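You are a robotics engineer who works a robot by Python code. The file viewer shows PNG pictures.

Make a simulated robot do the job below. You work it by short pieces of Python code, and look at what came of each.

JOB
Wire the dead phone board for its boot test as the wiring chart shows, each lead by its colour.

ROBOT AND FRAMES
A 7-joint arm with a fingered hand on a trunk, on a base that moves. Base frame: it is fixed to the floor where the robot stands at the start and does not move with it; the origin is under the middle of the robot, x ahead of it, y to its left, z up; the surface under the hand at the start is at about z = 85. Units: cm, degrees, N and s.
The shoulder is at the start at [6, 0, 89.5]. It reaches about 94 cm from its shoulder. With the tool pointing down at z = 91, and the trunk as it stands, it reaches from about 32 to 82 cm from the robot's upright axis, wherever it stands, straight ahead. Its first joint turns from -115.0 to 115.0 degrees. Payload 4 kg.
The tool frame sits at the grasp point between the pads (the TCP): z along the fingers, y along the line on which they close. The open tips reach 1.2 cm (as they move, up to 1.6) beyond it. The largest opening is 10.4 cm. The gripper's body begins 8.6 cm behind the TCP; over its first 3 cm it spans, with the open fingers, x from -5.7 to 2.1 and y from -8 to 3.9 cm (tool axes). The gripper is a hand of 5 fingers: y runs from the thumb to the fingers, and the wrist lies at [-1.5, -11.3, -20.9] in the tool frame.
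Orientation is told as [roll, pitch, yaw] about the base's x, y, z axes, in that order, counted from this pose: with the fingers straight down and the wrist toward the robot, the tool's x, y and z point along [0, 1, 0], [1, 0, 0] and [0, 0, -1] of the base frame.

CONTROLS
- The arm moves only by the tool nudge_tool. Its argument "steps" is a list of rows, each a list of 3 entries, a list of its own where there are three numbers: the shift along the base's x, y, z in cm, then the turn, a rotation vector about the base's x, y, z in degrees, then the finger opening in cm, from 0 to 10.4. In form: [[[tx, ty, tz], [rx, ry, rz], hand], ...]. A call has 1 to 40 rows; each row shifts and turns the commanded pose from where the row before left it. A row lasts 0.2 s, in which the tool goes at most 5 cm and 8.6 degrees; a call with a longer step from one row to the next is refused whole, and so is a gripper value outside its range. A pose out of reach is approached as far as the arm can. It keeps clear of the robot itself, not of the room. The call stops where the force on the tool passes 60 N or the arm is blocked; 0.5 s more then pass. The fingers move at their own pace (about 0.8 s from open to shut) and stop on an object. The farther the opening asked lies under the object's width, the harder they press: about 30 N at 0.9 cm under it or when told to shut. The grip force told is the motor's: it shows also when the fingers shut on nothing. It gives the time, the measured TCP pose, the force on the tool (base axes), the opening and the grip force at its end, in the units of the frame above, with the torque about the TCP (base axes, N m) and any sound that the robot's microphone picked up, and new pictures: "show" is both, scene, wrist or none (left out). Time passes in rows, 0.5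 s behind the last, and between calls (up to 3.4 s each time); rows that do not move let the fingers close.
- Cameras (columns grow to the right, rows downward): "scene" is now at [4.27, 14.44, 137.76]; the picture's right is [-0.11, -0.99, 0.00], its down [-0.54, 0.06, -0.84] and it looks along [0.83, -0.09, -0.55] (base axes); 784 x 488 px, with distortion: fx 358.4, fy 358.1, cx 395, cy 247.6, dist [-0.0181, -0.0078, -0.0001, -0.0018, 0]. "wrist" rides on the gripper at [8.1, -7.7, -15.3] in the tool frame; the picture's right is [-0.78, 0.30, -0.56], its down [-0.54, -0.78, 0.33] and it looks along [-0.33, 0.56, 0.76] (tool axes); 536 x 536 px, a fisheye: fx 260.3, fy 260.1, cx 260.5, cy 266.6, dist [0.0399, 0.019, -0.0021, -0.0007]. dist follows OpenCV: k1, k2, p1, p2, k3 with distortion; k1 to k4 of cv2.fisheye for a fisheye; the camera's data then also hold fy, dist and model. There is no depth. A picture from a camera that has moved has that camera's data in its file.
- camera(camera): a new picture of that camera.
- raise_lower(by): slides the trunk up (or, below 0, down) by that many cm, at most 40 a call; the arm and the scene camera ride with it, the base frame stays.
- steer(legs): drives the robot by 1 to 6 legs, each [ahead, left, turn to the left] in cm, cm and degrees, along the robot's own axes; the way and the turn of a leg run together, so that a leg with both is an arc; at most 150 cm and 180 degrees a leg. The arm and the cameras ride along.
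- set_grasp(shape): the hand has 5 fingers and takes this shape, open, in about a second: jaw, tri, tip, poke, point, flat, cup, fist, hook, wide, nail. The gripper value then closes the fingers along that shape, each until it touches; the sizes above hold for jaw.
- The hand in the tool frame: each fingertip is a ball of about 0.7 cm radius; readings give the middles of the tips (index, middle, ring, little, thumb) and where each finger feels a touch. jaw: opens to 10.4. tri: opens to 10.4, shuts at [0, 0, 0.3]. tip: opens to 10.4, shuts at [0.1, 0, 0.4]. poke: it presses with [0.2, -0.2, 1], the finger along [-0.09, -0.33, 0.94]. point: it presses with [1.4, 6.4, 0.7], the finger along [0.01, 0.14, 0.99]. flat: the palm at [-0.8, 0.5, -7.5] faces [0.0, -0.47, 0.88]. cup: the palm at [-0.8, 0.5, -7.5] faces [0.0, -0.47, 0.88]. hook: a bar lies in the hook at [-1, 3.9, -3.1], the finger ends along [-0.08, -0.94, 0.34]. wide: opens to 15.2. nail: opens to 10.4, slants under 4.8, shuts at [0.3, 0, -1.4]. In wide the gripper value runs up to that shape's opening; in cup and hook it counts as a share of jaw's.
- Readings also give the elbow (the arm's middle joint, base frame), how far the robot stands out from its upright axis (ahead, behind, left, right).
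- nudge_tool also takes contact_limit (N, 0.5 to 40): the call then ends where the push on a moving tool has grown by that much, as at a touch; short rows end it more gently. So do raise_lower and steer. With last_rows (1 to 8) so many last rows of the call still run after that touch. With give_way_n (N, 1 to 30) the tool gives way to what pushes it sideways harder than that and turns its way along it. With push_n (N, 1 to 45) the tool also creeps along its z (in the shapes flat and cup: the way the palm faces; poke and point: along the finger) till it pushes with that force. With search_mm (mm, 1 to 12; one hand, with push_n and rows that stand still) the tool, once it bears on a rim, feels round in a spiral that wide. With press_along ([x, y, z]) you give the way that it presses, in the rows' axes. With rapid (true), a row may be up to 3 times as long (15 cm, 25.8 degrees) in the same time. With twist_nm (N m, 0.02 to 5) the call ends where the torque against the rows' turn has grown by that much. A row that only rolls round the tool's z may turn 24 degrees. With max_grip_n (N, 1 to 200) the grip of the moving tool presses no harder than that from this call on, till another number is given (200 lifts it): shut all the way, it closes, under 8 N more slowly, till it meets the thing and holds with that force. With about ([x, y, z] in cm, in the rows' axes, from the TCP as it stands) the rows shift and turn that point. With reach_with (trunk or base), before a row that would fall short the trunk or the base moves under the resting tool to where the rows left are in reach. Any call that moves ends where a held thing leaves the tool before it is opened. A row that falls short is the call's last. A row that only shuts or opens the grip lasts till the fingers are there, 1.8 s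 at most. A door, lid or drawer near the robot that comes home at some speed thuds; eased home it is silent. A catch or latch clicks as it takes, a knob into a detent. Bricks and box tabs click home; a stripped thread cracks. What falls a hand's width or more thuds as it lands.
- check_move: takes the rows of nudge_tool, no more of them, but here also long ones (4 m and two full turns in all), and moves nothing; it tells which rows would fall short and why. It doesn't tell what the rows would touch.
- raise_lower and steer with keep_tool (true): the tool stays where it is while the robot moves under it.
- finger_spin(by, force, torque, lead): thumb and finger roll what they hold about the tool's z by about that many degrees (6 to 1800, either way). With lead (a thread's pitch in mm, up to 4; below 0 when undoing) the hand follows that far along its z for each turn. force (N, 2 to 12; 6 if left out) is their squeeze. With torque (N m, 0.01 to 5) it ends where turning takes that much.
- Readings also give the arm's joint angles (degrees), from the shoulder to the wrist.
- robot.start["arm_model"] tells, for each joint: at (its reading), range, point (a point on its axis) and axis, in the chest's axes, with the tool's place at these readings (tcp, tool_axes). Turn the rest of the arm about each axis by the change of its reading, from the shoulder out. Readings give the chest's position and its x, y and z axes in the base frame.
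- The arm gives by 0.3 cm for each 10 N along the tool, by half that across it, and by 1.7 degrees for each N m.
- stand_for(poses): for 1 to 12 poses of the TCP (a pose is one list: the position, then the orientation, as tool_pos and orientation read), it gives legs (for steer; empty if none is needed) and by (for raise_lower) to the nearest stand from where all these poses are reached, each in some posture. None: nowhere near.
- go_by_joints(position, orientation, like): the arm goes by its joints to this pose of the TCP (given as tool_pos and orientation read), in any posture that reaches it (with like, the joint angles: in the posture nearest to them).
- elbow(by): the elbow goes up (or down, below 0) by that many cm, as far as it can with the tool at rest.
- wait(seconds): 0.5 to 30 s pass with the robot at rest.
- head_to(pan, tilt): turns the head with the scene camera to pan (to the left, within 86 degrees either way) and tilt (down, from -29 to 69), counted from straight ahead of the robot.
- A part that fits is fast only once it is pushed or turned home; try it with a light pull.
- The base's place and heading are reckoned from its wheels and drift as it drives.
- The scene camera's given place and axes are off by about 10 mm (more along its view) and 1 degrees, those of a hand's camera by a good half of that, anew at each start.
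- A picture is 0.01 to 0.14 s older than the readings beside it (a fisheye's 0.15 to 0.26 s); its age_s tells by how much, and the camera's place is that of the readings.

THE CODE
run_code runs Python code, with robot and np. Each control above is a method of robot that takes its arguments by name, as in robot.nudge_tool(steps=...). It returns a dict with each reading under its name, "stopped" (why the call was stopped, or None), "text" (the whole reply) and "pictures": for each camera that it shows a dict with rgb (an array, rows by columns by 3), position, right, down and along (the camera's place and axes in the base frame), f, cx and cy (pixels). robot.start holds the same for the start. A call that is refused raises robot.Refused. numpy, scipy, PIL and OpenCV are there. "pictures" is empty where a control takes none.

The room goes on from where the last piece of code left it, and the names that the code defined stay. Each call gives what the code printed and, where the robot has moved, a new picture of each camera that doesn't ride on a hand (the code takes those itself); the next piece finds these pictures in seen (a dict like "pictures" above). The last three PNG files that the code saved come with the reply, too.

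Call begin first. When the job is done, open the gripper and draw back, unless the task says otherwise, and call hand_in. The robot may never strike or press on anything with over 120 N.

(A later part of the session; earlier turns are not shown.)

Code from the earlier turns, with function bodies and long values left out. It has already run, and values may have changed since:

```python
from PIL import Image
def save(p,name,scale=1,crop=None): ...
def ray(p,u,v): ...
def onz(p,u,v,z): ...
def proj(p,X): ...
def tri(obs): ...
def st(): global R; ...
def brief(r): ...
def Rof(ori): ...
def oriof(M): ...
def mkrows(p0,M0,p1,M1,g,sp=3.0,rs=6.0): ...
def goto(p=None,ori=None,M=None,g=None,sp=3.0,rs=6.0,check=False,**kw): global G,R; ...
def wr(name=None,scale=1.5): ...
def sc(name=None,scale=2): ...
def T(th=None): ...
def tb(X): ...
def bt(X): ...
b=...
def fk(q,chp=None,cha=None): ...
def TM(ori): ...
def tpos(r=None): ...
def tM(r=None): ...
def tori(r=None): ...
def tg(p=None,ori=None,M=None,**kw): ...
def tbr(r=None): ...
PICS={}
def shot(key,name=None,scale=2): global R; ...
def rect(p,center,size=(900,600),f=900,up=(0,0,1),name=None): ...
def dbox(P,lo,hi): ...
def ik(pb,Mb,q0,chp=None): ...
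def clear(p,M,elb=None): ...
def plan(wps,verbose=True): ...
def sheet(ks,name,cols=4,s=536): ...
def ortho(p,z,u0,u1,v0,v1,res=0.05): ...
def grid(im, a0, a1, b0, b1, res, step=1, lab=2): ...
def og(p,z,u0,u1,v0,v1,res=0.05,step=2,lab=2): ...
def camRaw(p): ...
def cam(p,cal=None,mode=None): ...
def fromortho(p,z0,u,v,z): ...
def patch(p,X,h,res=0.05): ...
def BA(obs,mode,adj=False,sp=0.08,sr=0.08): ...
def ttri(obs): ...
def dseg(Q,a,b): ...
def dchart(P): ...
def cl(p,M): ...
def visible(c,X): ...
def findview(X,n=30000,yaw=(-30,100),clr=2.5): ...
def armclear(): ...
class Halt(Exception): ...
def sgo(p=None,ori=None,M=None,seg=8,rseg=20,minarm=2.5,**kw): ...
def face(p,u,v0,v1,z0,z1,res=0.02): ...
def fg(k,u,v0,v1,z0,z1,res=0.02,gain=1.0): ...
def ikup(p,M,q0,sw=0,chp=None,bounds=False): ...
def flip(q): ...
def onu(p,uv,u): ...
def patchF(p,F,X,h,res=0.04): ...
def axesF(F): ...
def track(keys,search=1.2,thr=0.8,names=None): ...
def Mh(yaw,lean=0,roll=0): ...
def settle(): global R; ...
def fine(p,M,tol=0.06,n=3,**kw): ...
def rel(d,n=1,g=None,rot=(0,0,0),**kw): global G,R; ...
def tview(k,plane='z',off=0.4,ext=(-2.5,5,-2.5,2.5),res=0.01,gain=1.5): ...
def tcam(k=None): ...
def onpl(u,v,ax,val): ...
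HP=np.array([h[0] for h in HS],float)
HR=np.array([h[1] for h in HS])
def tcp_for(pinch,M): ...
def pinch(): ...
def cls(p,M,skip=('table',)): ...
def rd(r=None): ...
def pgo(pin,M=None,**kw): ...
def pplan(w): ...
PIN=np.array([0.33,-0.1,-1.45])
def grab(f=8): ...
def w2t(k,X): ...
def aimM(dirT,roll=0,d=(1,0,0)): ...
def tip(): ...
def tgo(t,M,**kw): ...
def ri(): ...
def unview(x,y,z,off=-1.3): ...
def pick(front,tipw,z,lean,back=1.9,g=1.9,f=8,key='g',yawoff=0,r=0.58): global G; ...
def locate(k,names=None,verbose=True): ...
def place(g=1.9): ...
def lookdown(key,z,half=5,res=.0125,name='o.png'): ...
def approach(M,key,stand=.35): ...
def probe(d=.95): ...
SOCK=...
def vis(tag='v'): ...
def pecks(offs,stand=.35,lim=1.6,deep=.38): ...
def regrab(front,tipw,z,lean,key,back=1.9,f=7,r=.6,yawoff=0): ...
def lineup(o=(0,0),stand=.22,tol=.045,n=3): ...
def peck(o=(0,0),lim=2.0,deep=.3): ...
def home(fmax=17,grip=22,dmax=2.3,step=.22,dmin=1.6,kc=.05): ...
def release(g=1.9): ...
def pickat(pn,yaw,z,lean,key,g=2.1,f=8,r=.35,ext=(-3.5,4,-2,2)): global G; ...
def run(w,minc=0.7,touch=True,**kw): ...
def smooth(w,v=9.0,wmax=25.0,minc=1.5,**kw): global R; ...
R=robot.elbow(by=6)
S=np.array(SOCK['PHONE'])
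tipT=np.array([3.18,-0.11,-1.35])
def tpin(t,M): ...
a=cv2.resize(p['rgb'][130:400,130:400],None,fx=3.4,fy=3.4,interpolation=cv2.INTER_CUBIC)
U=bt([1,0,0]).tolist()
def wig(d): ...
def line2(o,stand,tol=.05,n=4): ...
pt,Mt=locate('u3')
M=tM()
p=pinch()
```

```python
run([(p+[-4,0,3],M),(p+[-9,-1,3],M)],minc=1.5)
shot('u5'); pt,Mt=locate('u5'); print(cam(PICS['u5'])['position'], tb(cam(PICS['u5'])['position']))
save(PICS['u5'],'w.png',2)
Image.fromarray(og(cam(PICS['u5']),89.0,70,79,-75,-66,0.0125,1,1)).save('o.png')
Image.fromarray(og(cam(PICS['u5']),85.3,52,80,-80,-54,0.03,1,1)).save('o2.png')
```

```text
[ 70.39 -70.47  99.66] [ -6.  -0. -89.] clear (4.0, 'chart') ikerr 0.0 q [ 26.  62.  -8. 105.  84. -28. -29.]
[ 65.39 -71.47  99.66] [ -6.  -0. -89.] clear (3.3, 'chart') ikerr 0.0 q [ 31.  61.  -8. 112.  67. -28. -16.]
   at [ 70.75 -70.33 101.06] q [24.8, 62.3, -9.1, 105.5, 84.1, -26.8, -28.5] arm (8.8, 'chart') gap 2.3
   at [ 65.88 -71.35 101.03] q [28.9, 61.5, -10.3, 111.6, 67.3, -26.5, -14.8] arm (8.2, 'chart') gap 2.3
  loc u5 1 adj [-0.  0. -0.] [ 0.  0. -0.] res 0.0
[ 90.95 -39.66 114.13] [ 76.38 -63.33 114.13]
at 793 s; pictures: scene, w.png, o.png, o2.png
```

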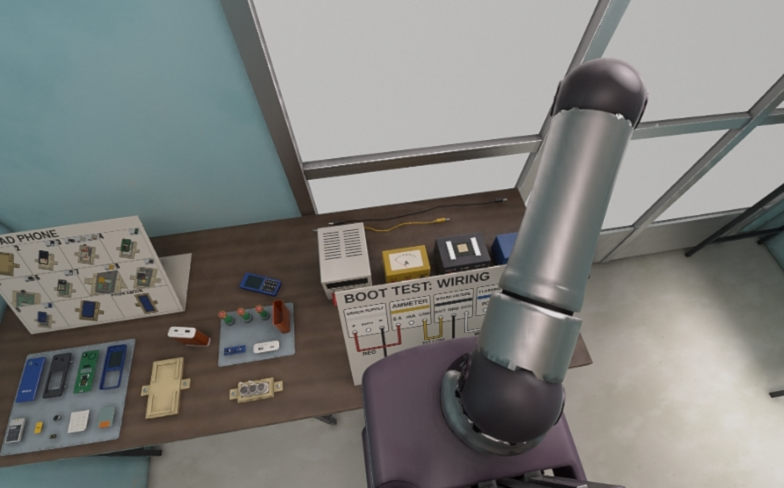

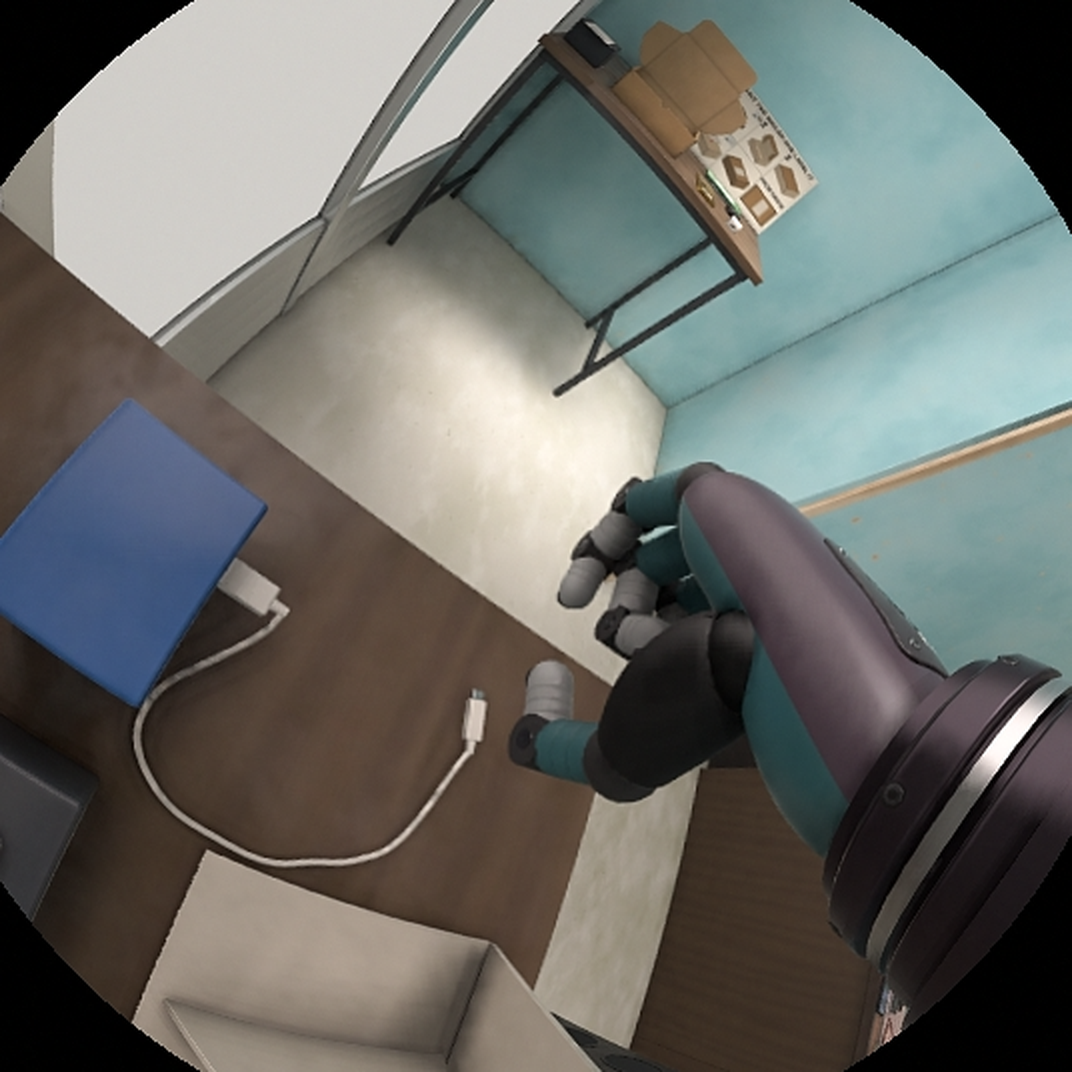

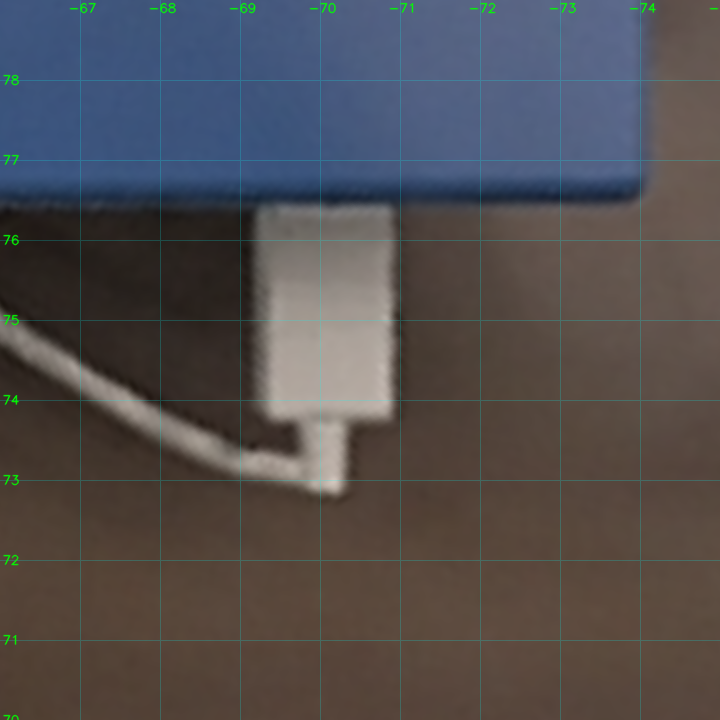

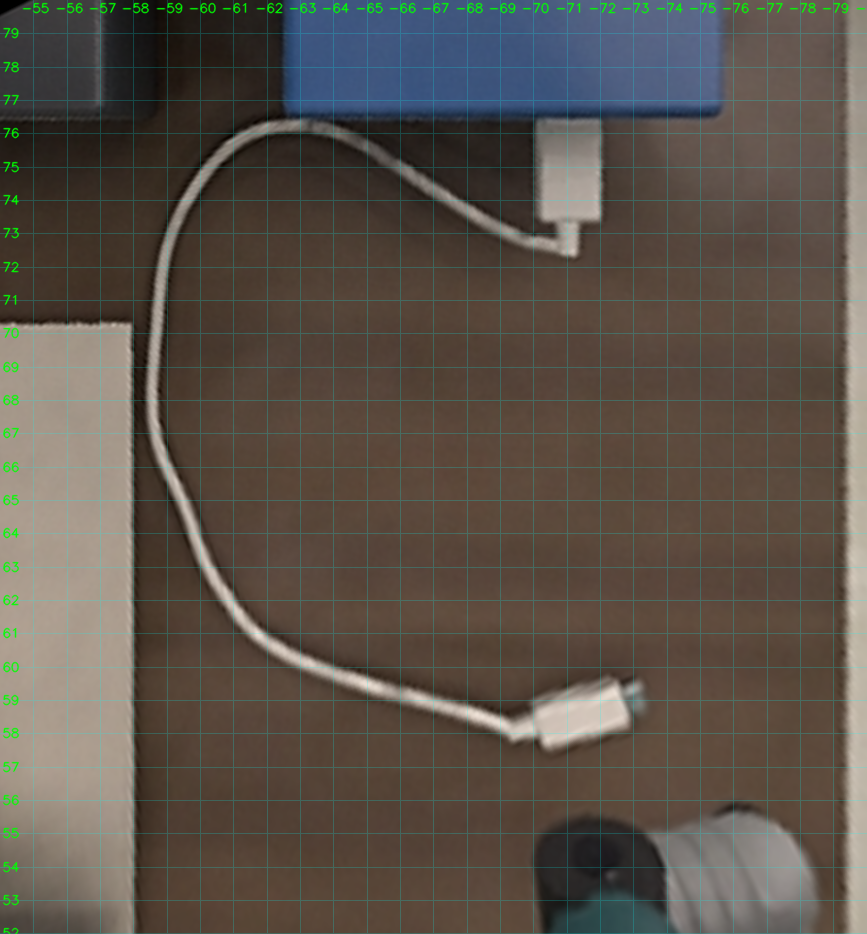

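```python
M=Mh(-164,6,0)
G=2.1
run([([61,-71.5,99],Mh(-125,6,0)),([58.4,-70.9,95],M),([58.4,-70.9,89.5],M)],minc=1.0)
lookdown('c1',85.6); print(tb(cam(PICS['c1'])['position']))
```

```text
[ 60.55 -71.31  97.59] [  -6.    0. -125.] clear (3.2, 'chart') ikerr 0.0 q [ 38.  65.  -2. 105. 108. -38. -27.]
[ 58.17 -70.47  93.59] [  -6.    0. -164.] clear (3.6, 'chart') ikerr 0.0 q [ 48.  73.   5.  91. 133. -51. -23.]
[ 58.17 -70.47  88.09] [  -6.    0. -164.] clear (3.4, 'table') ikerr 0.0 q [ 47.  82.   5.  84. 132. -50. -21.]
   at [ 60.96 -71.66  98.93] q [35.8, 65.0, -4.4, 104.4, 110.5, -36.0, -29.0] arm (6.8, 'chart') gap 2.11
   at [ 58.41 -71.    94.8 ] q [46.7, 73.7, 3.2, 90.5, 135.8, -49.9, -24.6] arm (7.2, 'chart') gap 2.11
   at [ 58.48 -70.84  89.73] q [45.4, 81.3, 2.1, 84.7, 135.6, -48.1, -23.1] arm (5.2, 'chart') gap 2.11
[ 68.89 -78.61 102.84]
at 802 s; pictures: scene, o.png
```

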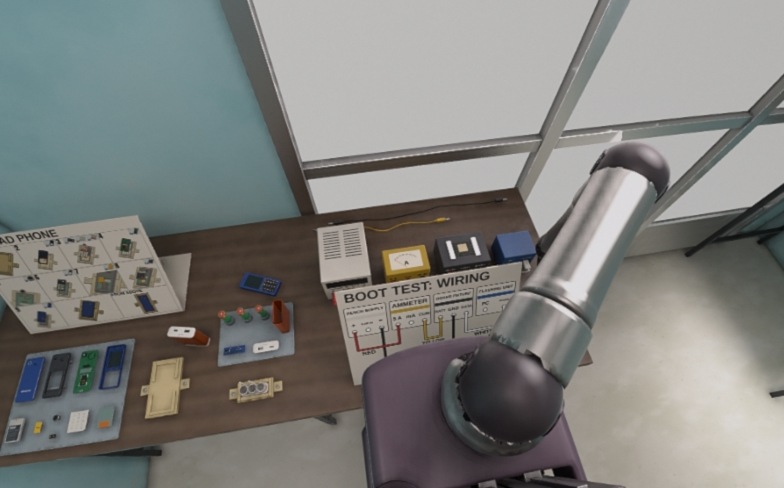

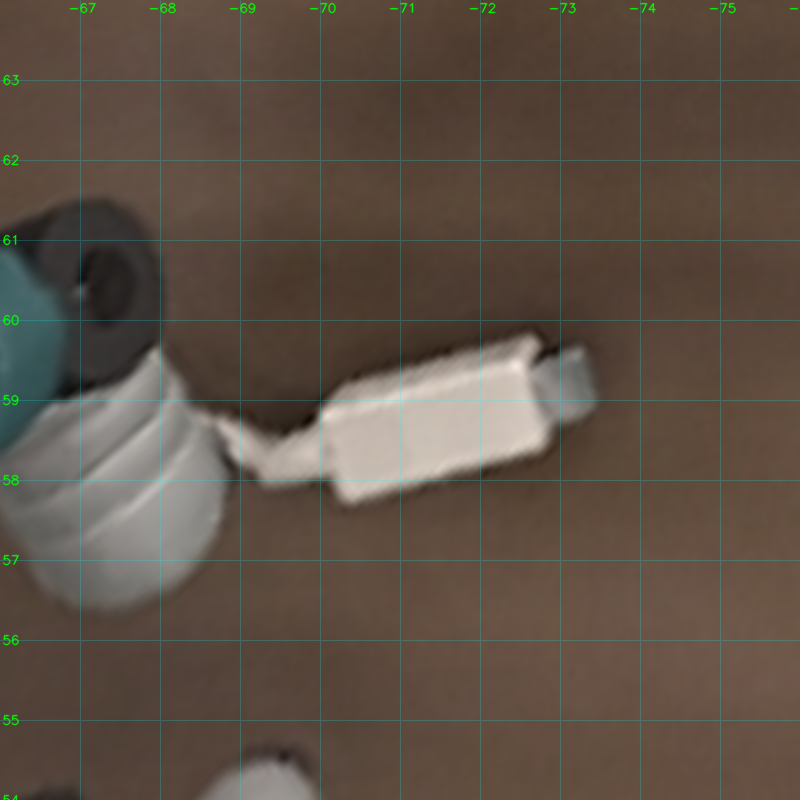

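```python
pickat([58.47,-70.86],-165.2,85.0,6,'c2',g=2.0,f=8,r=.6,ext=(-2.5,5,-2,2))
```

```text
{}
  pinch [ 58.38 -70.87  86.61] F [-0.1   0.2  -0.19] gap 2.11 grip 0.1 tips [0.29, 1.66, -1.45] [0.2, -1.85, -1.51] touch None | None 
  pinch [ 58.51 -71.16  85.83] F [-0.62 -0.34  2.  ] gap 2.05 grip 0.1 tips [0.29, 1.66, -1.45] [0.2, -1.85, -1.51] touch [[0.56, 1.23, -0.66], None, None, None, None] | stopped in row 9: the force on the tool changed by as much as was asked; the commanded pose now lies on the row's line, as far along as the tool got 
  pinch [ 58.44 -71.12  85.7 ] F [-1.03  0.31  3.68] gap 0.97 grip 5.2 tips [0.37, 1.1, -1.41] [0.27, -1.22, -1.6] touch [[0.41, 0.86, -0.89], None, None, None, [0.35, -0.69, -1.34]] | None 
  pinch [ 58.44 -71.12  85.74] F [-0.82  0.23  4.73] gap 0.86 grip 8.1 tips [0.46, 0.96, -1.33] [0.31, -1.25, -1.48] touch [[0.25, 0.7, -0.95], None, None, None, [0.27, -0.76, -1.16]] | None 
  pinch [ 58.35 -71.09  87.48] F [ 0.05 -0.06 -0.1 ] gap 0.76 grip 8.0 tips [0.46, 0.96, -1.33] [0.31, -1.25, -1.48] touch [[0.25, 0.58, -1.01], None, None, None, [0.21, -0.84, -1.11]] | None
at 814 s; pictures: scene, t.png
```

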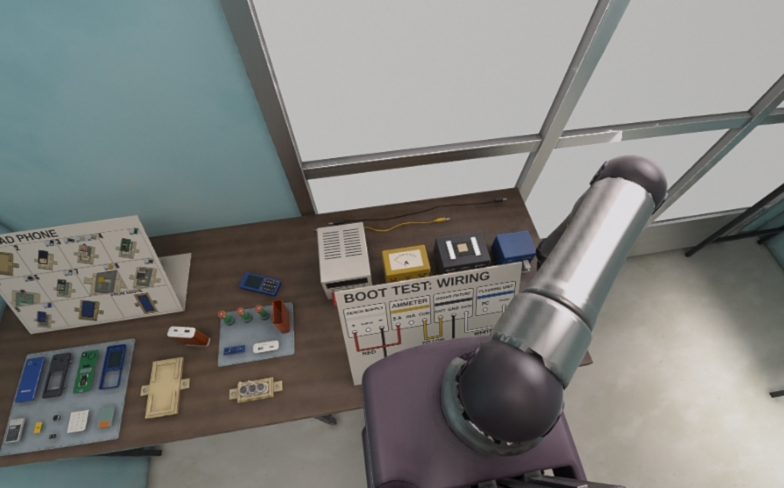

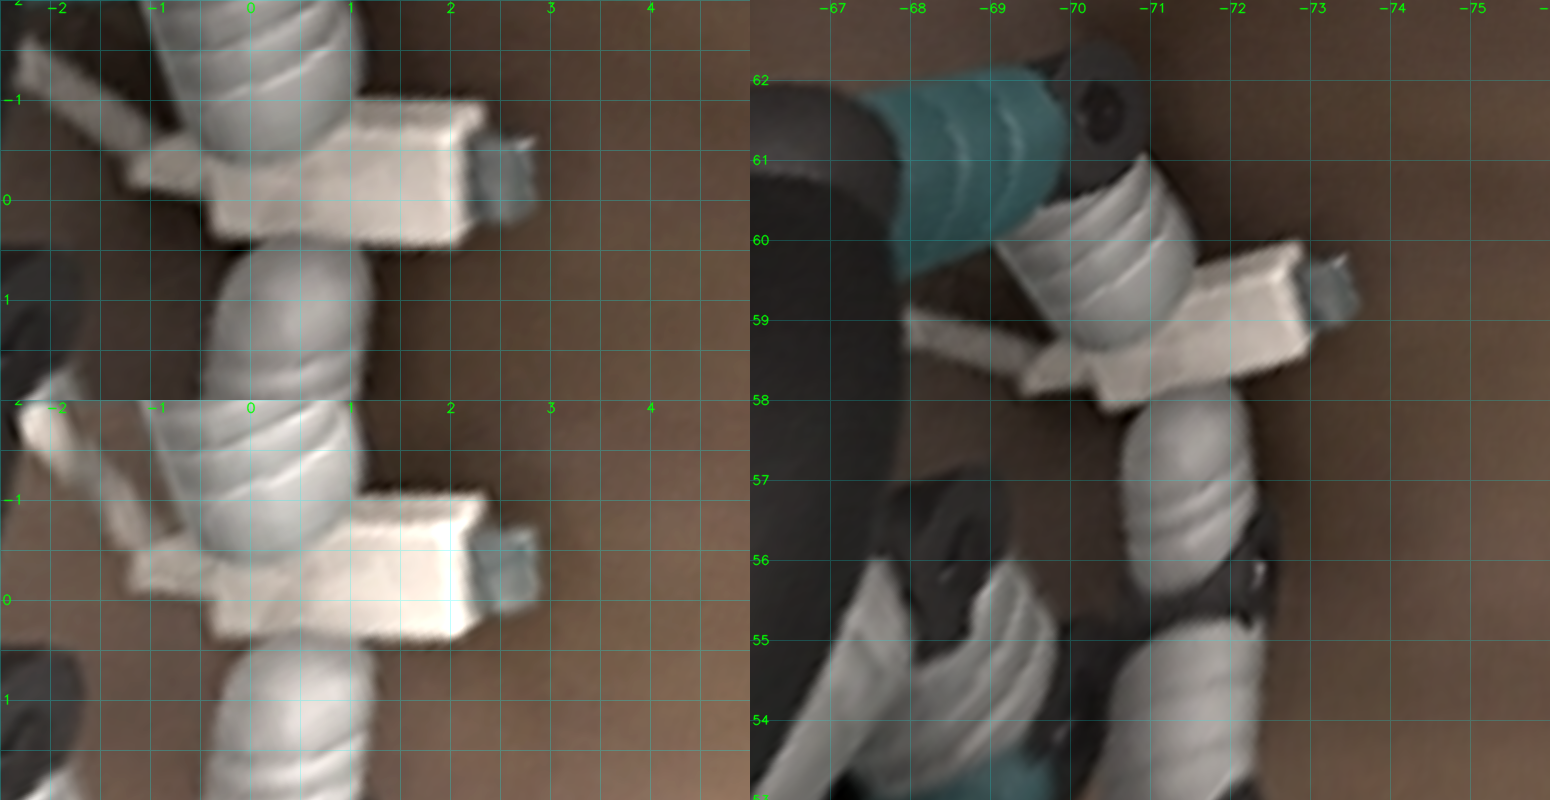

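```python
S=SOCK['DATA']; S=np.array(S); tipT=np.array([2.83,-.27,-1.3]); dirT=np.array([.994,-.02,-.105]); dirT/=np.linalg.norm(dirT)
M=aimM(dirT,0); 
def pin_for(t,M): return np.array(t)-M@tipT+M@PIN
pf=pin_for(S+[-.6,0,.15],M); print(pf)
w=[([58.6,-71,89],Mh(-165,6,0)),([65,-69,89.5],Mh(-135,6,0)),([70.5,-65,90],Mh(-100,6,0)),([pf[0],-62,90],M),([pf[0],-59,89.5],M),(pf,M)]
pplan(w)
```

```text
[ 73.32 -56.03  89.22]
[ 58.38 -70.56  87.59] [  -6.    0. -165.] clear (2.1, 'table') ikerr 0.0 q [ 46.  83.   3.  83. 135. -49. -23.]
[ 64.59 -68.73  88.09] [  -6.    0. -135.] clear (2.6, 'chart') ikerr 0.0 q [ 34.  81.   0.  87. 121. -43. -26.]
[ 70.01 -65.02  88.59] [  -6.    0. -100.] clear (2.2, 'chart') ikerr 0.0 q [ 18.  80.  -7.  95.  96. -31. -19.]
[ 72.83 -62.09  88.59] [ -6.  -0. -91.] clear (1.8, 'fix') ikerr 0.0 q [ 13.  80.  -7.  96.  91. -31. -18.]
[ 72.83 -59.09  88.09] [ -6.  -0. -91.] clear (1.6, 'fix') ikerr 0.0 q [ 10.  80.  -5.  97.  92. -33. -15.]
[ 72.83 -56.12  87.81] [ -6.  -0. -91.] clear (1.5, 'fix') ikerr 0.0 q [  8.  81.  -3.  97.  93. -35. -14.]
at 814 s; pictures: none, as the robot has not moved
```

```python
run(w[:4],minc=1.0,minarm=1.5,sp=1.0,rs=4)
shot('c3'); save(PICS['c3'],'w.png',2)
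Image.fromarray(np.vstack([tview(k,off=-1.3,ext=(-2.5,5,-2,2),gain=1.1) for k in ('c2b','c3')])).save('t.png'); rd()
```

```text
[ 58.38 -70.56  87.59] [  -6.    0. -165.] clear (2.1, 'table') ikerr 0.0 q [ 46.  83.   3.  83. 135. -49. -23.]
[ 64.59 -68.73  88.09] [  -6.    0. -135.] clear (2.6, 'chart') ikerr 0.0 q [ 34.  81.   0.  87. 121. -43. -26.]
[ 70.01 -65.02  88.59] [  -6.    0. -100.] clear (2.2, 'chart') ikerr 0.0 q [ 18.  80.  -7.  95.  96. -31. -19.]
[ 72.83 -62.09  88.59] [ -6.  -0. -91.] clear (1.8, 'fix') ikerr 0.0 q [ 13.  80.  -7.  96.  91. -31. -18.]
   at [ 58.4  -71.08  88.96] q [46.6, 82.6, 3.1, 83.2, 135.0, -48.6, -22.5] arm (5.5, 'chart') gap 0.76
   at [ 65.16 -68.83  89.58] q [33.4, 81.1, 0.1, 87.5, 120.7, -42.2, -25.7] arm (2.6, 'chart') gap 0.8
   at [ 70.41 -65.06  89.91] q [17.3, 79.6, -8.2, 95.4, 97.2, -29.7, -20.0] arm (2.2, 'chart') gap 0.8
   at [ 73.37 -61.96  89.92] q [12.1, 79.5, -8.0, 95.8, 92.1, -29.6, -17.9] arm (3.3, 'chart') gap 0.8
  pinch [ 73.39 -61.94  89.96] F [ 0.17 -0.21  0.25] gap 0.8 grip 7.9 tips [0.46, 0.96, -1.33] [0.31, -1.25, -1.48] touch [[0.21, 0.49, -1.09], None, None, None, [0.29, -0.82, -1.23]] | None
at 826 s; pictures: scene, w.png, t.png
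```

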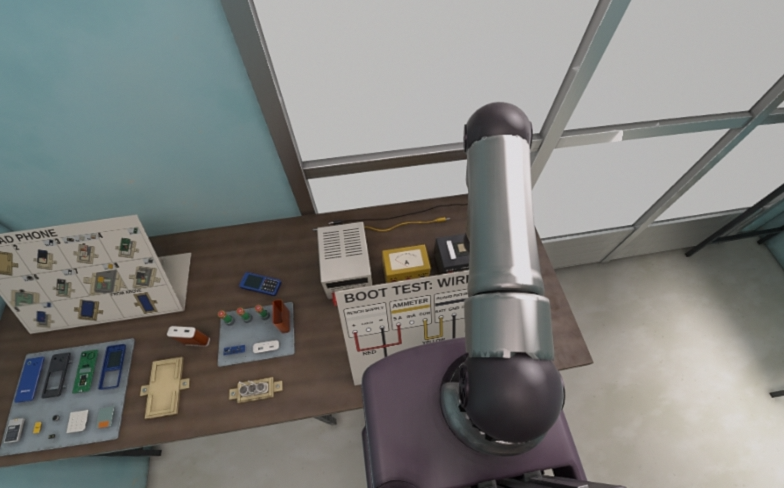

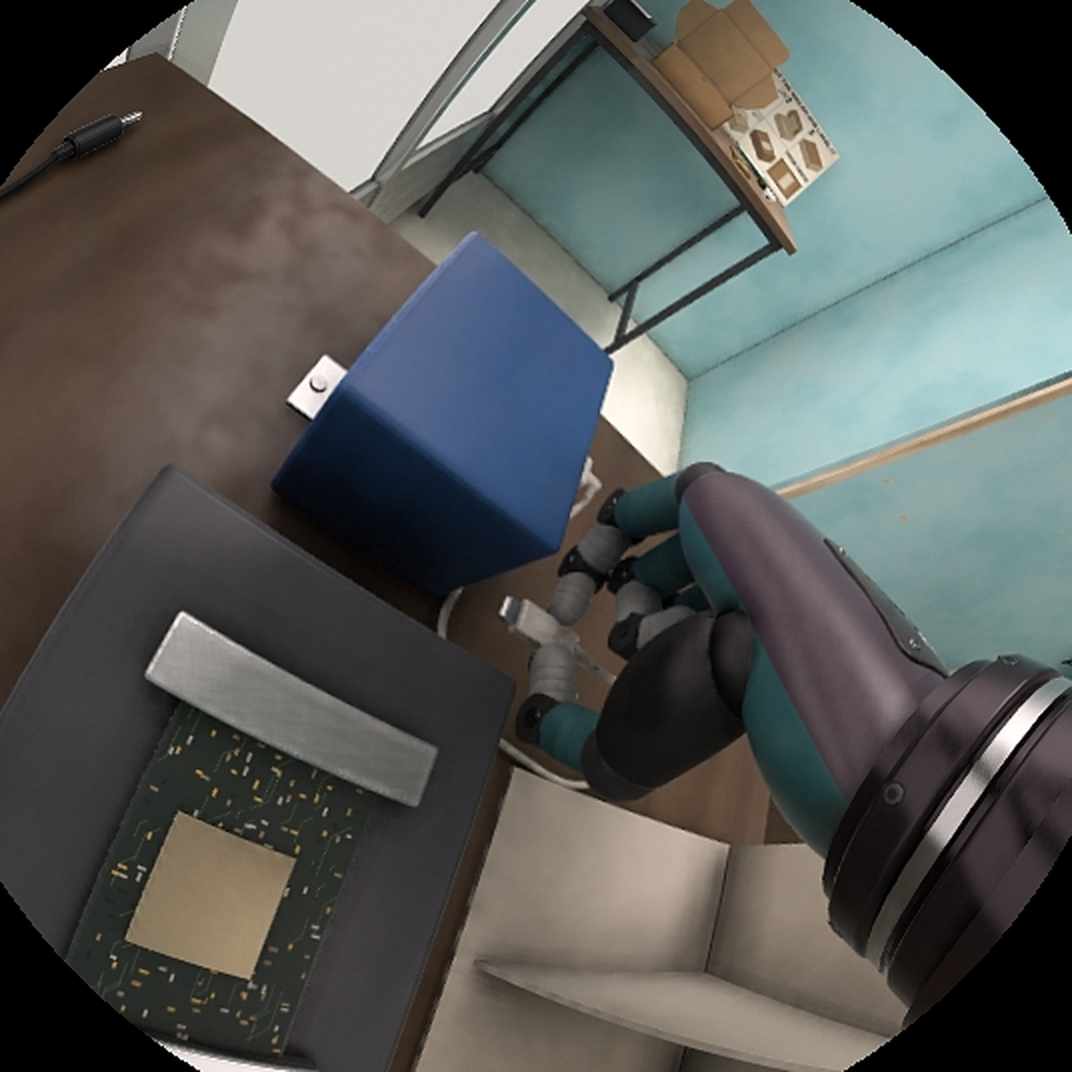

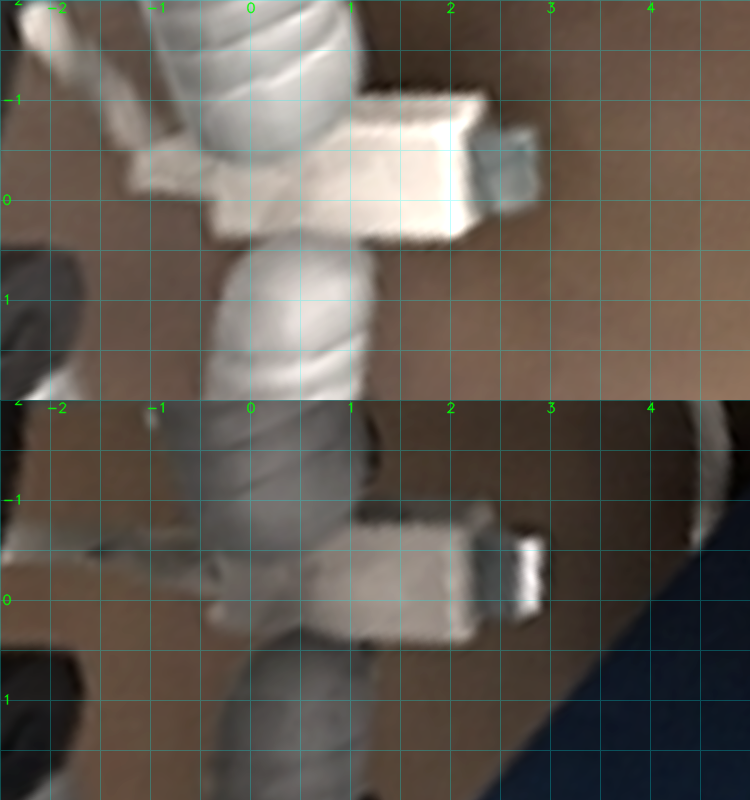

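```python
tipT=np.array([2.86,-.24,-1.33]); pf=pin_for(S+[-.6,0,.12],M)
run([([pf[0],-59,89.5],M),(pf,M)],minc=1.0,minarm=1.5,sp=.8,rs=4); settle(); ri()
e,k=vis(); print('vis',e); locate(k)
line2((0,.12),.3)
rel([.8,0,0],12,contact_limit=2); ri(); rel([0,0,0],2); ri(); e,k=vis(); print('vis',e)
```

```text
[ 72.8  -59.09  88.09] [ -6.  -0. -91.] clear (1.7, 'fix') ikerr 0.0 q [  9.  80.  -6.  97.  93. -31. -15.]
[ 72.8  -56.09  87.76] [ -6.  -0. -91.] clear (1.5, 'fix') ikerr 0.0 q [  6.  80.  -4.  98.  94. -33. -13.]
   at [ 73.39 -58.85  89.64] q [9.2, 79.7, -6.4, 97.3, 92.4, -31.4, -15.1] arm (3.3, 'chart') gap 0.8
   at [ 73.25 -56.1   89.2 ] q [6.9, 80.2, -4.5, 98.1, 93.2, -32.8, -13.1] arm (3.1, 'chart') gap 0.8
  tip-S [-0.63 -0.1   0.16] F [-0.24 -0.25  0.67] gap 0.8 grip 8.2 touch [[0.14, 0.48, -0.94], None, None, None, [0.29, -0.78, -1.22]] | None []
vis [-0.61 -0.13  0.19]
  loc v23 3 adj [-0.02 -0.08  0.08] [-0.02  0.01  0.01] res 0.08
  lined [-0.39  0.02  0.35] [ -6.    0.3 -91. ]
  tip-S [ 0.15 -0.08  0.45] F [-0.51  0.04 -0.5 ] gap 0.8 grip 8.0 touch [[0.09, 0.53, -1.0], None, None, None, [0.19, -0.79, -1.08]] | stopped in row 12: the force on the tool changed by as much as was asked; the commanded pose now lies on the row's line, as far along as the tool got []
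  tip-S [ 0.13 -0.12  0.41] F [-0.    0.39 -0.05] gap 0.81 grip 7.8 touch [[0.08, 0.42, -1.01], None, None, None, [0.23, -0.74, -1.23]] | None []
vis [ 0.19 -0.16  0.36]
at 839 s; pictures: scene
```

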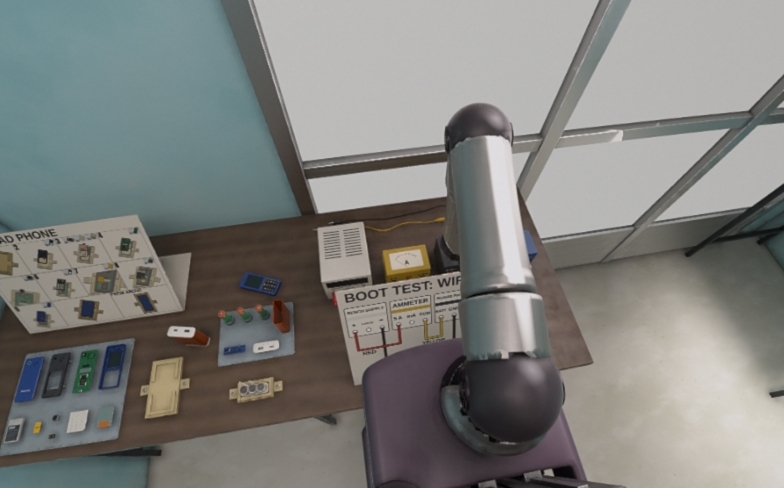

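```python
rel([-.3,.1,-.25],2); settle(); ri()
rel([.6,0,0],10,contact_limit=2); ri(); rel([0,0,0],2); ri()
t0=R['time_s']
rel([0,0,0],4,push_n=4,search_mm=4,press_along=U,max_grip_n=11); print(R['time_s']-t0,R.get('the tool went since the first touch')); ri()
e,k=vis(); print('vis',e)
Image.fromarray(np.vstack([tview(k_,off=-1.3,ext=(-2.5,5,-2,2),gain=1.3) for k_ in ('c3',k)])).save('t.png')
```

```text
tip-S [-0.33 -0.15  0.13] F [0.19 0.18 0.25] gap 0.81 grip 8.4 touch [[0.28, 0.41, -1.02], None, None, None, [0.34, -0.75, -1.13]] | None []
  tip-S [ 0.03 -0.09  0.22] F [ 0.29 -0.08 -0.6 ] gap 0.81 grip 8.0 touch [[-0.05, 0.37, -0.89], None, None, None, [0.32, -0.85, -0.99]] | stopped in row 6: the force on the tool changed by as much as was asked; the commanded pose now lies on the row's line, as far along as the tool got []
  tip-S [ 0.   -0.1   0.22] F [-0.17  0.03  0.02] gap 0.81 grip 7.8 touch [[0.03, 0.41, -0.91], None, None, None, [0.35, -0.81, -1.03]] | None []
19.200000000000045 [0.09, -0.13, 0.37]
  tip-S [ 1.71 -0.38  0.75] F [-2.24 -0.09  0.16] gap 0.0 grip 10.4 touch None | stopped in row 4: the held thing left the tool; the commanded pose is now the measured one []
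vis [ 1.75 -0.3   0.62]
at 862 s; pictures: scene, t.png
```

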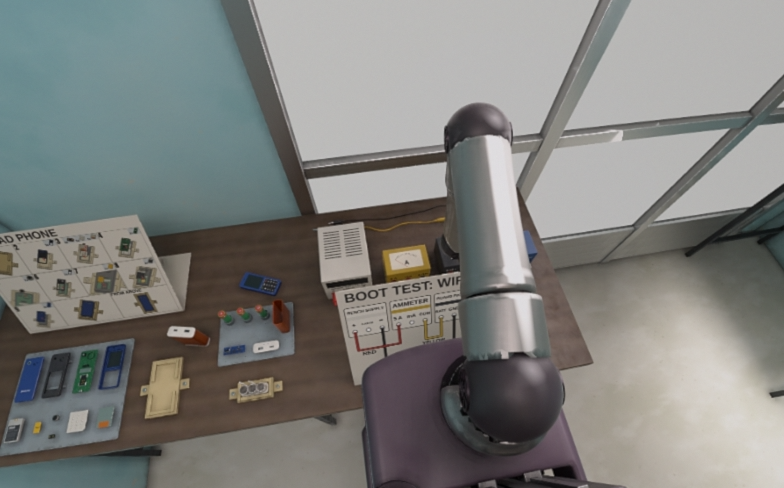

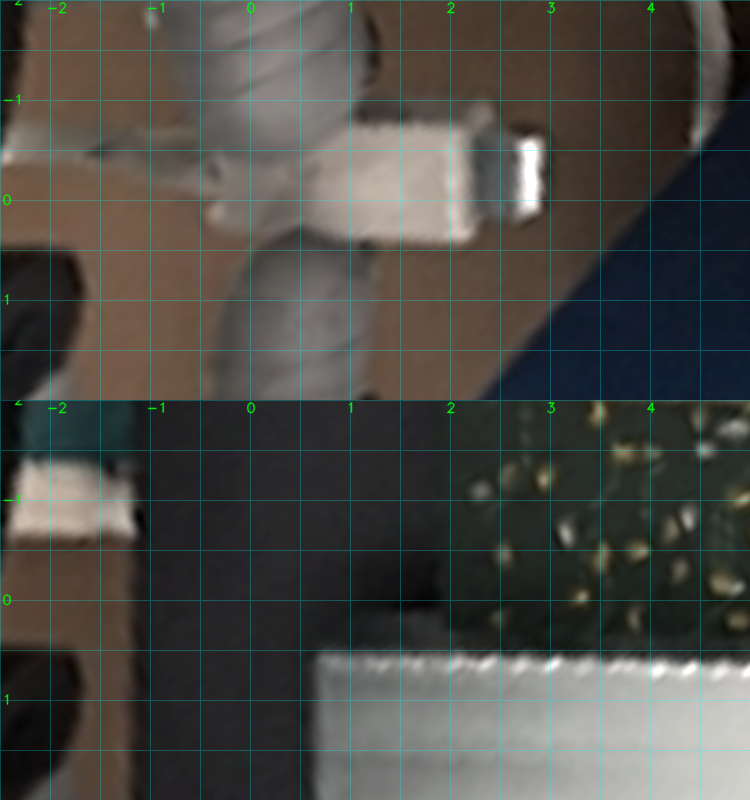

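```python
rel([-.9,0,.3],3); settle(); ri()
rel([0,0,3],4,contact_limit=3); ri()
rel([0,0,0],3,g=2.0)
p=pinch(); M=tM()
run([([73.5,-58,96],M),([71.5,-64,100],M),([64,-68,101],M)],minc=1.0,minarm=1.5)
shot('c4'); locate('c4'); save(PICS['c4'],'w.png',2)
Image.fromarray(og(cam(PICS['c4']),85.3,56,80,-76,-48,0.03,1,1)).save('o2.png')
```

```text
tip-S [ 0.88 -0.19  0.89] F [ 0.18 -0.16  0.12] gap 0.0 grip 11.3 touch None | None []
  tip-S [ 0.75 -0.27  3.96] F [-0.07 -0.6  -0.1 ] gap 0.0 grip 11.0 touch None | None []
[ 73.1  -58.1   94.57] [ -3.   0. -90.] clear (2.0, 'fix') ikerr 0.0 q [  8.  69.  -6. 107.  88. -31. -11.]
[ 71.1  -64.1   98.57] [ -3.   0. -90.] clear (1.1, 'chart') ikerr 0.0 q [ 14.  63. -11. 111.  82. -26. -13.]
[ 63.6  -68.1   99.57] [ -3.   0. -90.] clear (-0.6, 'chart') ikerr 0.0 q [ 28.  60.  -9. 119.  55. -30.   2.]
Traceback (most recent call last):
  File "code110", line 5, in <module>
    run([([73.5,-58,96],M),([71.5,-64,100],M),([64,-68,101],M)],minc=1.0,minarm=1.5)
    ~~~^^^^^^^^^^^^^^^^^^^^^^^^^^^^^^^^^^^^^^^^^^^^^^^^^^^^^^^^^^^^^^^^^^^^^^^^^^^^^
  File "code83", line 4, in run
    if min(r[0] for r in res)<minc or max(r[1] for r in res)>.3: raise Halt('plan too tight')
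                                                                 ^^^^^^^^^^^^^^^^^^^^^^^^^^^^
Halt: plan too tight
at 867 s; pictures: scene
```

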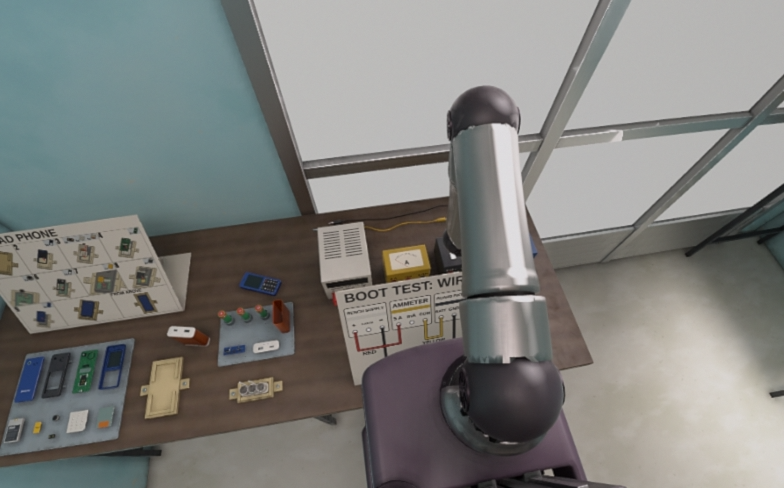

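```python
M=Mh(-90,7,0)
run([([73.5,-58,96],M),([71.5,-65,100],M),([65,-71,101],M)],minc=1.0,minarm=1.5)
shot('c4'); locate('c4'); save(PICS['c4'],'w.png',2)
Image.fromarray(og(cam(PICS['c4']),85.3,56,80,-76,-48,0.03,1,1)).save('o2.png')
```

```text
[ 73.  -58.1  94.6] [ -7.   0. -90.] clear (2.0, 'fix') ikerr 0.0 q [ 10.  69.  -4. 105.  96. -34. -22.]
[ 71.  -65.1  98.6] [ -7.   0. -90.] clear (2.1, 'chart') ikerr 0.0 q [ 17.  63.  -9. 108.  91. -29. -28.]
[ 64.5 -71.1  99.6] [ -7.   0. -90.] clear (1.4, 'chart') ikerr 0.0 q [ 27.  61. -12. 113.  69. -25. -16.]
   at [ 73.67 -57.92  95.97] q [10.2, 69.0, -3.6, 104.6, 96.1, -34.4, -22.5] arm (6.5, 'chart') gap 1.99
   at [ 71.4  -65.1  100.09] q [17.5, 62.7, -8.5, 107.9, 91.2, -29.1, -27.5] arm (8.5, 'chart') gap 1.99
   at [ 64.98 -70.95 100.8 ] q [25.9, 61.5, -13.9, 112.4, 69.6, -23.3, -14.9] arm (8.1, 'chart') gap 1.99
  loc c4 1 adj [ 0.03 -0.05  0.03] [-0.03 -0.03 -0.  ] res 0.02
at 878 s; pictures: scene, w.png, o2.png
```

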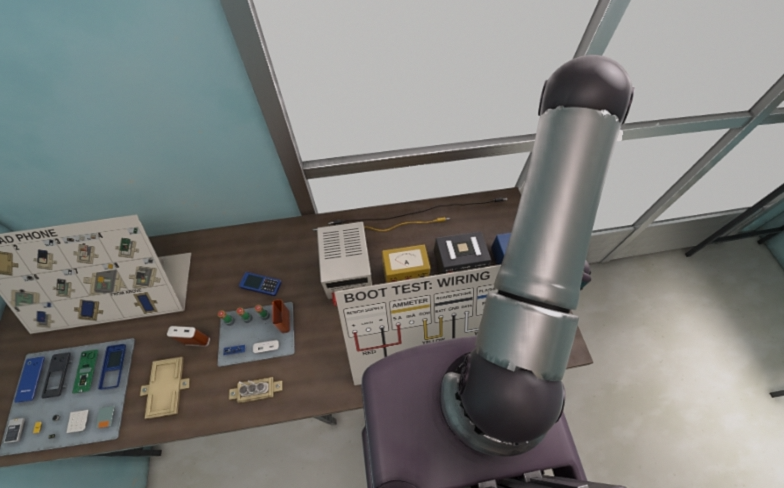

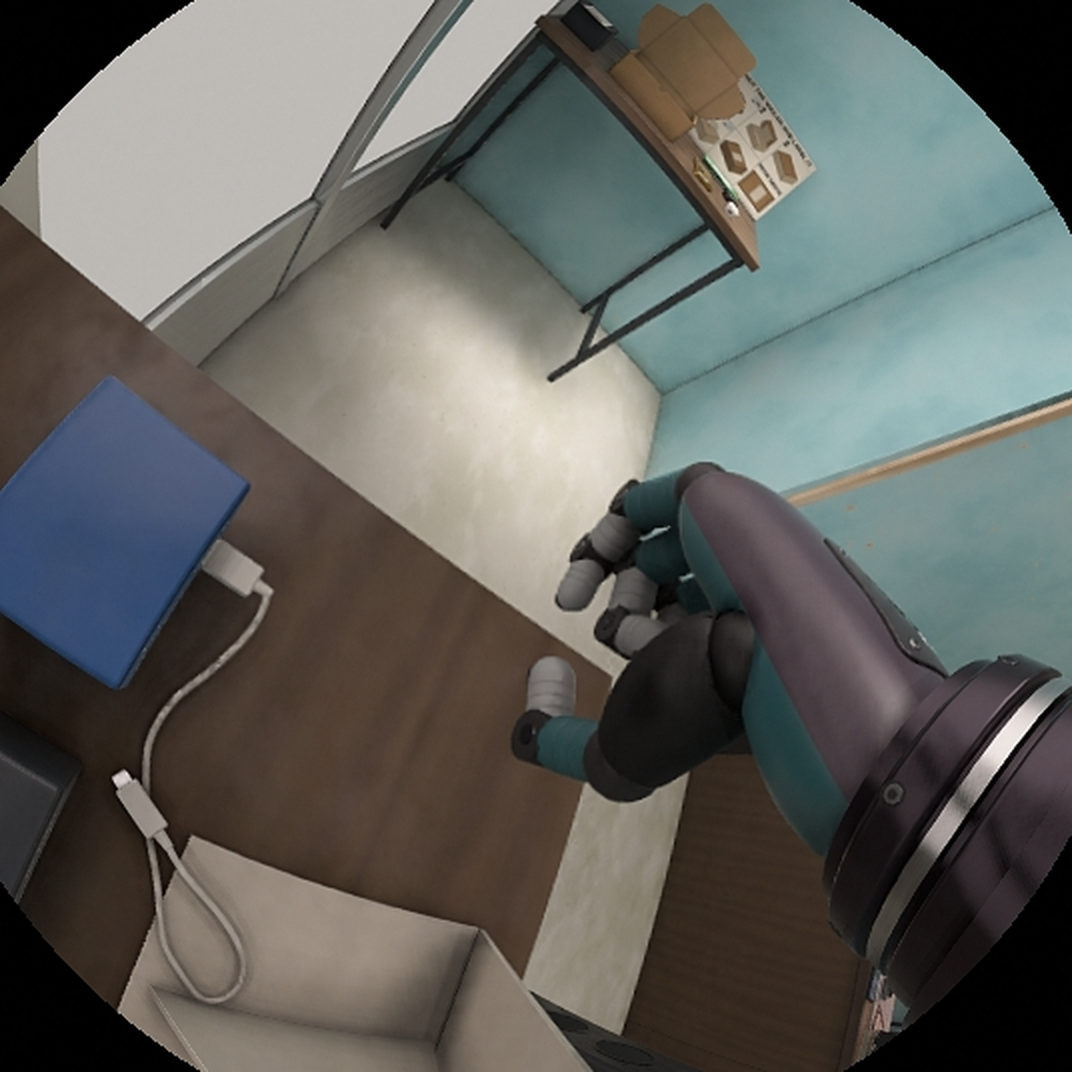

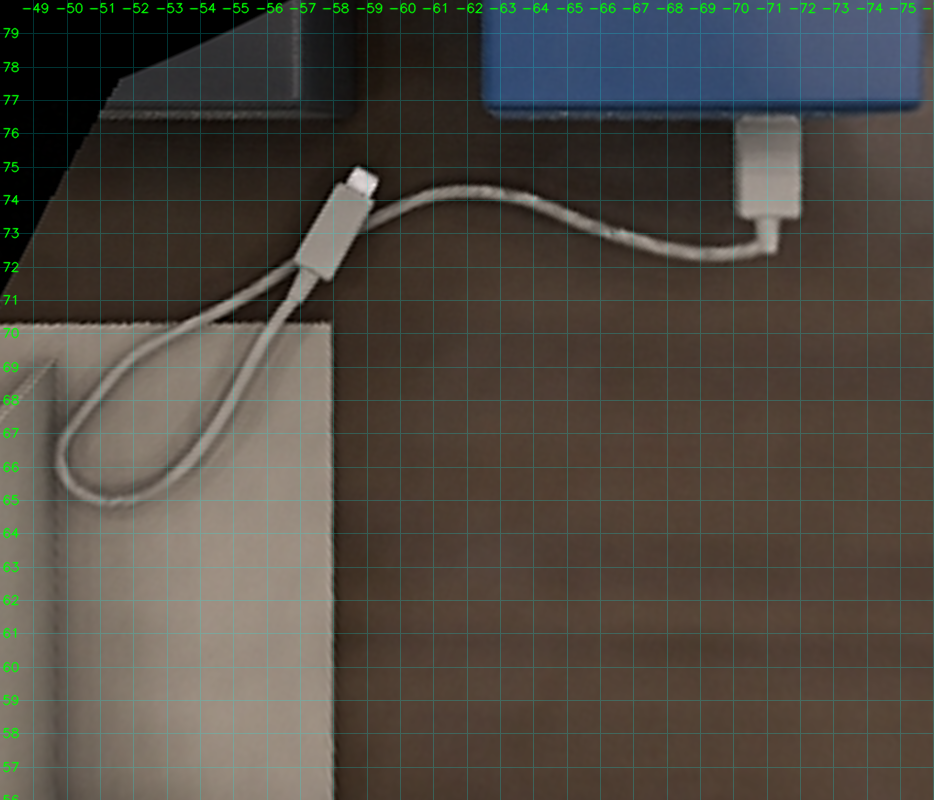

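```python
import time; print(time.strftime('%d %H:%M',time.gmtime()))
M=Mh(-120,6,0)
run([([70,-66,99],Mh(-105,6,0)),([72.6,-58.5,96],M),([72.6,-57.7,90.5],M)],minc=1.0,minarm=1.5)
shot('c5'); locate('c5')
a=og(cam(PICS['c5']),85.8,68,77,-63,-53,0.0125,1,1); b=og(cam(PICS['c4']),85.8,68,77,-63,-53,0.0125,1,1)
Image.fromarray(np.hstack([a,b])).save('o.png'); print(tb(cam(PICS['c5'])['position']),tb(cam(PICS['c4'])['position']))
```

```text
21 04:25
[ 69.51 -65.97  97.59] [  -6.    0. -105.] clear (1.3, 'chart') ikerr 0.0 q [ 25.  64.  -1. 104. 102. -37. -29.]
[ 72.13 -58.35  94.59] [  -6.   -0. -120.] clear (3.0, 'chart') ikerr 0.0 q [ 21.  71.   7.  96. 118. -49. -24.]
[ 72.13 -57.55  89.09] [  -6.   -0. -120.] clear (0.8, 'fix') ikerr 0.0 q [ 19.  79.   6.  90. 117. -47. -21.]
Traceback (most recent call last):
  File "code112", line 3, in <module>
    run([([70,-66,99],Mh(-105,6,0)),([72.6,-58.5,96],M),([72.6,-57.7,90.5],M)],minc=1.0,minarm=1.5)
    ~~~^^^^^^^^^^^^^^^^^^^^^^^^^^^^^^^^^^^^^^^^^^^^^^^^^^^^^^^^^^^^^^^^^^^^^^^^^^^^^^^^^^^^^^^^^^^^
  File "code83", line 4, in run
    if min(r[0] for r in res)<minc or max(r[1] for r in res)>.3: raise Halt('plan too tight')
                                                                 ^^^^^^^^^^^^^^^^^^^^^^^^^^^^
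Halt: plan too tight
at 878 s; pictures: none, as the robot has not moved
```

```python
for yaw in (-120,-112,-105):
  for lean in (0,3,6):
    for roll in (0,-8):
        M=Mh(yaw,lean,roll); pt=tcp_for([72.6,-57.7,86.1],M); q,e=ik(bt(pt),T()@M,np.array(R['joint angles']))
        c=clear(pt,M,tb(fk(q)[2][3])); print(yaw,lean,roll,{k:round(v,1) for k,v in c.items() if v<4 and k!='table'})
print(np.c_[HP,HR].round(1))
```

```text
-120 0 0 {'fix': 0.6, 'chart': 3.5}
-120 0 -8 {'fix': 0.9, 'chart': 3.8}
-120 3 0 {'fix': 0.3, 'fl': 4.0}
-120 3 -8 {'fix': 0.7, 'fl': 3.8}
-120 6 0 {'fix': 0.1, 'fl': 3.6}
-120 6 -8 {'fix': 0.5, 'fl': 3.4}
-112 0 0 {'fix': 1.0, 'chart': 3.1}
-112 0 -8 {'fix': 1.4, 'fl': 3.9, 'chart': 3.3}
-112 3 0 {'fix': 0.8, 'fl': 3.7, 'chart': 3.7}
-112 3 -8 {'fix': 1.1, 'fl': 3.5, 'chart': 4.0}
-112 6 0 {'fix': 0.5, 'fl': 3.4}
-112 6 -8 {'fix': 0.8, 'fl': 3.1}
-105 0 0 {'fix': 1.4, 'fl': 3.7, 'chart': 3.0}
-105 0 -8 {'fix': 1.7, 'fl': 3.5, 'chart': 2.4}
-105 3 0 {'fix': 1.1, 'fl': 3.3, 'chart': 3.5}
-105 3 -8 {'fix': 1.4, 'fl': 3.1, 'chart': 3.2}
-105 6 0 {'fix': 0.9, 'fl': 3.0, 'chart': 4.0}
-105 6 -8 {'fix': 1.1, 'fl': 2.8}
[[ -1.5 -11.3 -20.9   4.1]
 [ -1.5  -9.5 -18.5   3.9]
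 [ -1.5  -7.7 -16.1   3.6]
 [ -1.5  -5.9 -13.7   3.2]
 [  9.8  -8.6 -16.9   2.2]
 [  5.   -8.  -16.    1.2]
 [ -4.2   1.6  -9.3   1.6]
 [ -4.2  -1.  -10.5   1.6]
 [ -4.2  -3.5 -11.2   1.6]
 [ -2.    1.6  -9.3   1.6]
 [ -2.   -1.  -10.5   1.6]
 [ -2.   -3.5 -11.2   1.6]
 [  0.5   1.6  -9.3   1.6]
 [  0.5  -1.  -10.5   1.6]
 [  0.5  -3.5 -11.2   1.6]
 [  0.6   2.9  -7.6   1.2]
 [  0.4   4.6  -3.6   0.9]
 [  0.4   2.9  -1.9   0.8]
 [  0.3   1.3  -1.4   0.7]
 [  0.2  -1.3  -1.4   0.7]
 [  0.2  -3.5  -1.9   0.9]
 [  0.2  -4.1  -3.9   0.9]
 [  0.2  -4.5  -5.8   1.1]
 [  0.1  -3.5  -7.3   1.7]
 [ -1.    2.6  -3.3   0.9]
 [ -1.    0.3  -3.    0.8]
 [ -1.1   3.   -7.6   1.1]
 [ -2.7   2.3  -3.7   0.9]
 [ -2.6   0.   -3.7   0.8]
 [ -2.9   2.7  -7.9   1.1]
 [ -4.3   1.7  -4.6   0.8]
 [ -4.    0.   -4.5   0.7]
 [ -4.6   2.   -8.3   1.1]]
at 878 s; pictures: none, as the robot has not moved
```

```python
M=Mh(-112,2,0)
run([([71,-66,99],Mh(-105,6,0)),([72.6,-58.5,96],Mh(-112,4,0)),([72.6,-57.7,90.],M)],minc=0.9,minarm=1.5)
shot('c5'); locate('c5')
a=og(cam(PICS['c5']),85.8,68,77,-63,-53,0.0125,1,1); b=og(cam(PICS['c4']),85.8,68,77,-63,-53,0.0125,1,1)
Image.fromarray(np.hstack([a,b])).save('o.png'); print(tb(cam(PICS['c5'])['position']),tb(cam(PICS['c4'])['position']))
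```

```text
[ 70.51 -65.97  97.59] [  -6.    0. -105.] clear (1.5, 'chart') ikerr 0.0 q [ 25.  65.  -0. 102. 103. -39. -31.]
[ 72.16 -58.43  94.58] [  -4.    0. -112.] clear (3.2, 'chart') ikerr 0.0 q [ 18.  70.   4. 100. 110. -44. -20.]
[ 72.21 -57.65  88.56] [  -2.    0. -112.] clear (1.3, 'fix') ikerr 0.0 q [ 15.  79.   2.  95. 106. -41. -12.]
   at [ 70.9  -66.04  98.96] q [21.7, 65.1, -4.7, 102.4, 107.1, -34.6, -32.2] arm (8.4, 'chart') gap 1.99
   at [ 72.88 -58.52  96.02] q [14.5, 69.6, -0.1, 99.7, 114.7, -40.6, -22.9] arm (8.1, 'chart') gap 1.99
   at [ 72.3  -57.46  90.02] q [10.4, 79.0, -3.0, 95.3, 111.6, -35.7, -13.9] arm (4.8, 'chart') gap 1.99
  loc c5 3 adj [ 0.05 -0.04 -0.04] [-0.1  -0.04 -0.03] res 0.06
[ 84.01 -54.01 103.71] [ 75.73 -63.44 113.91]
at 889 s; pictures: scene, o.png
```

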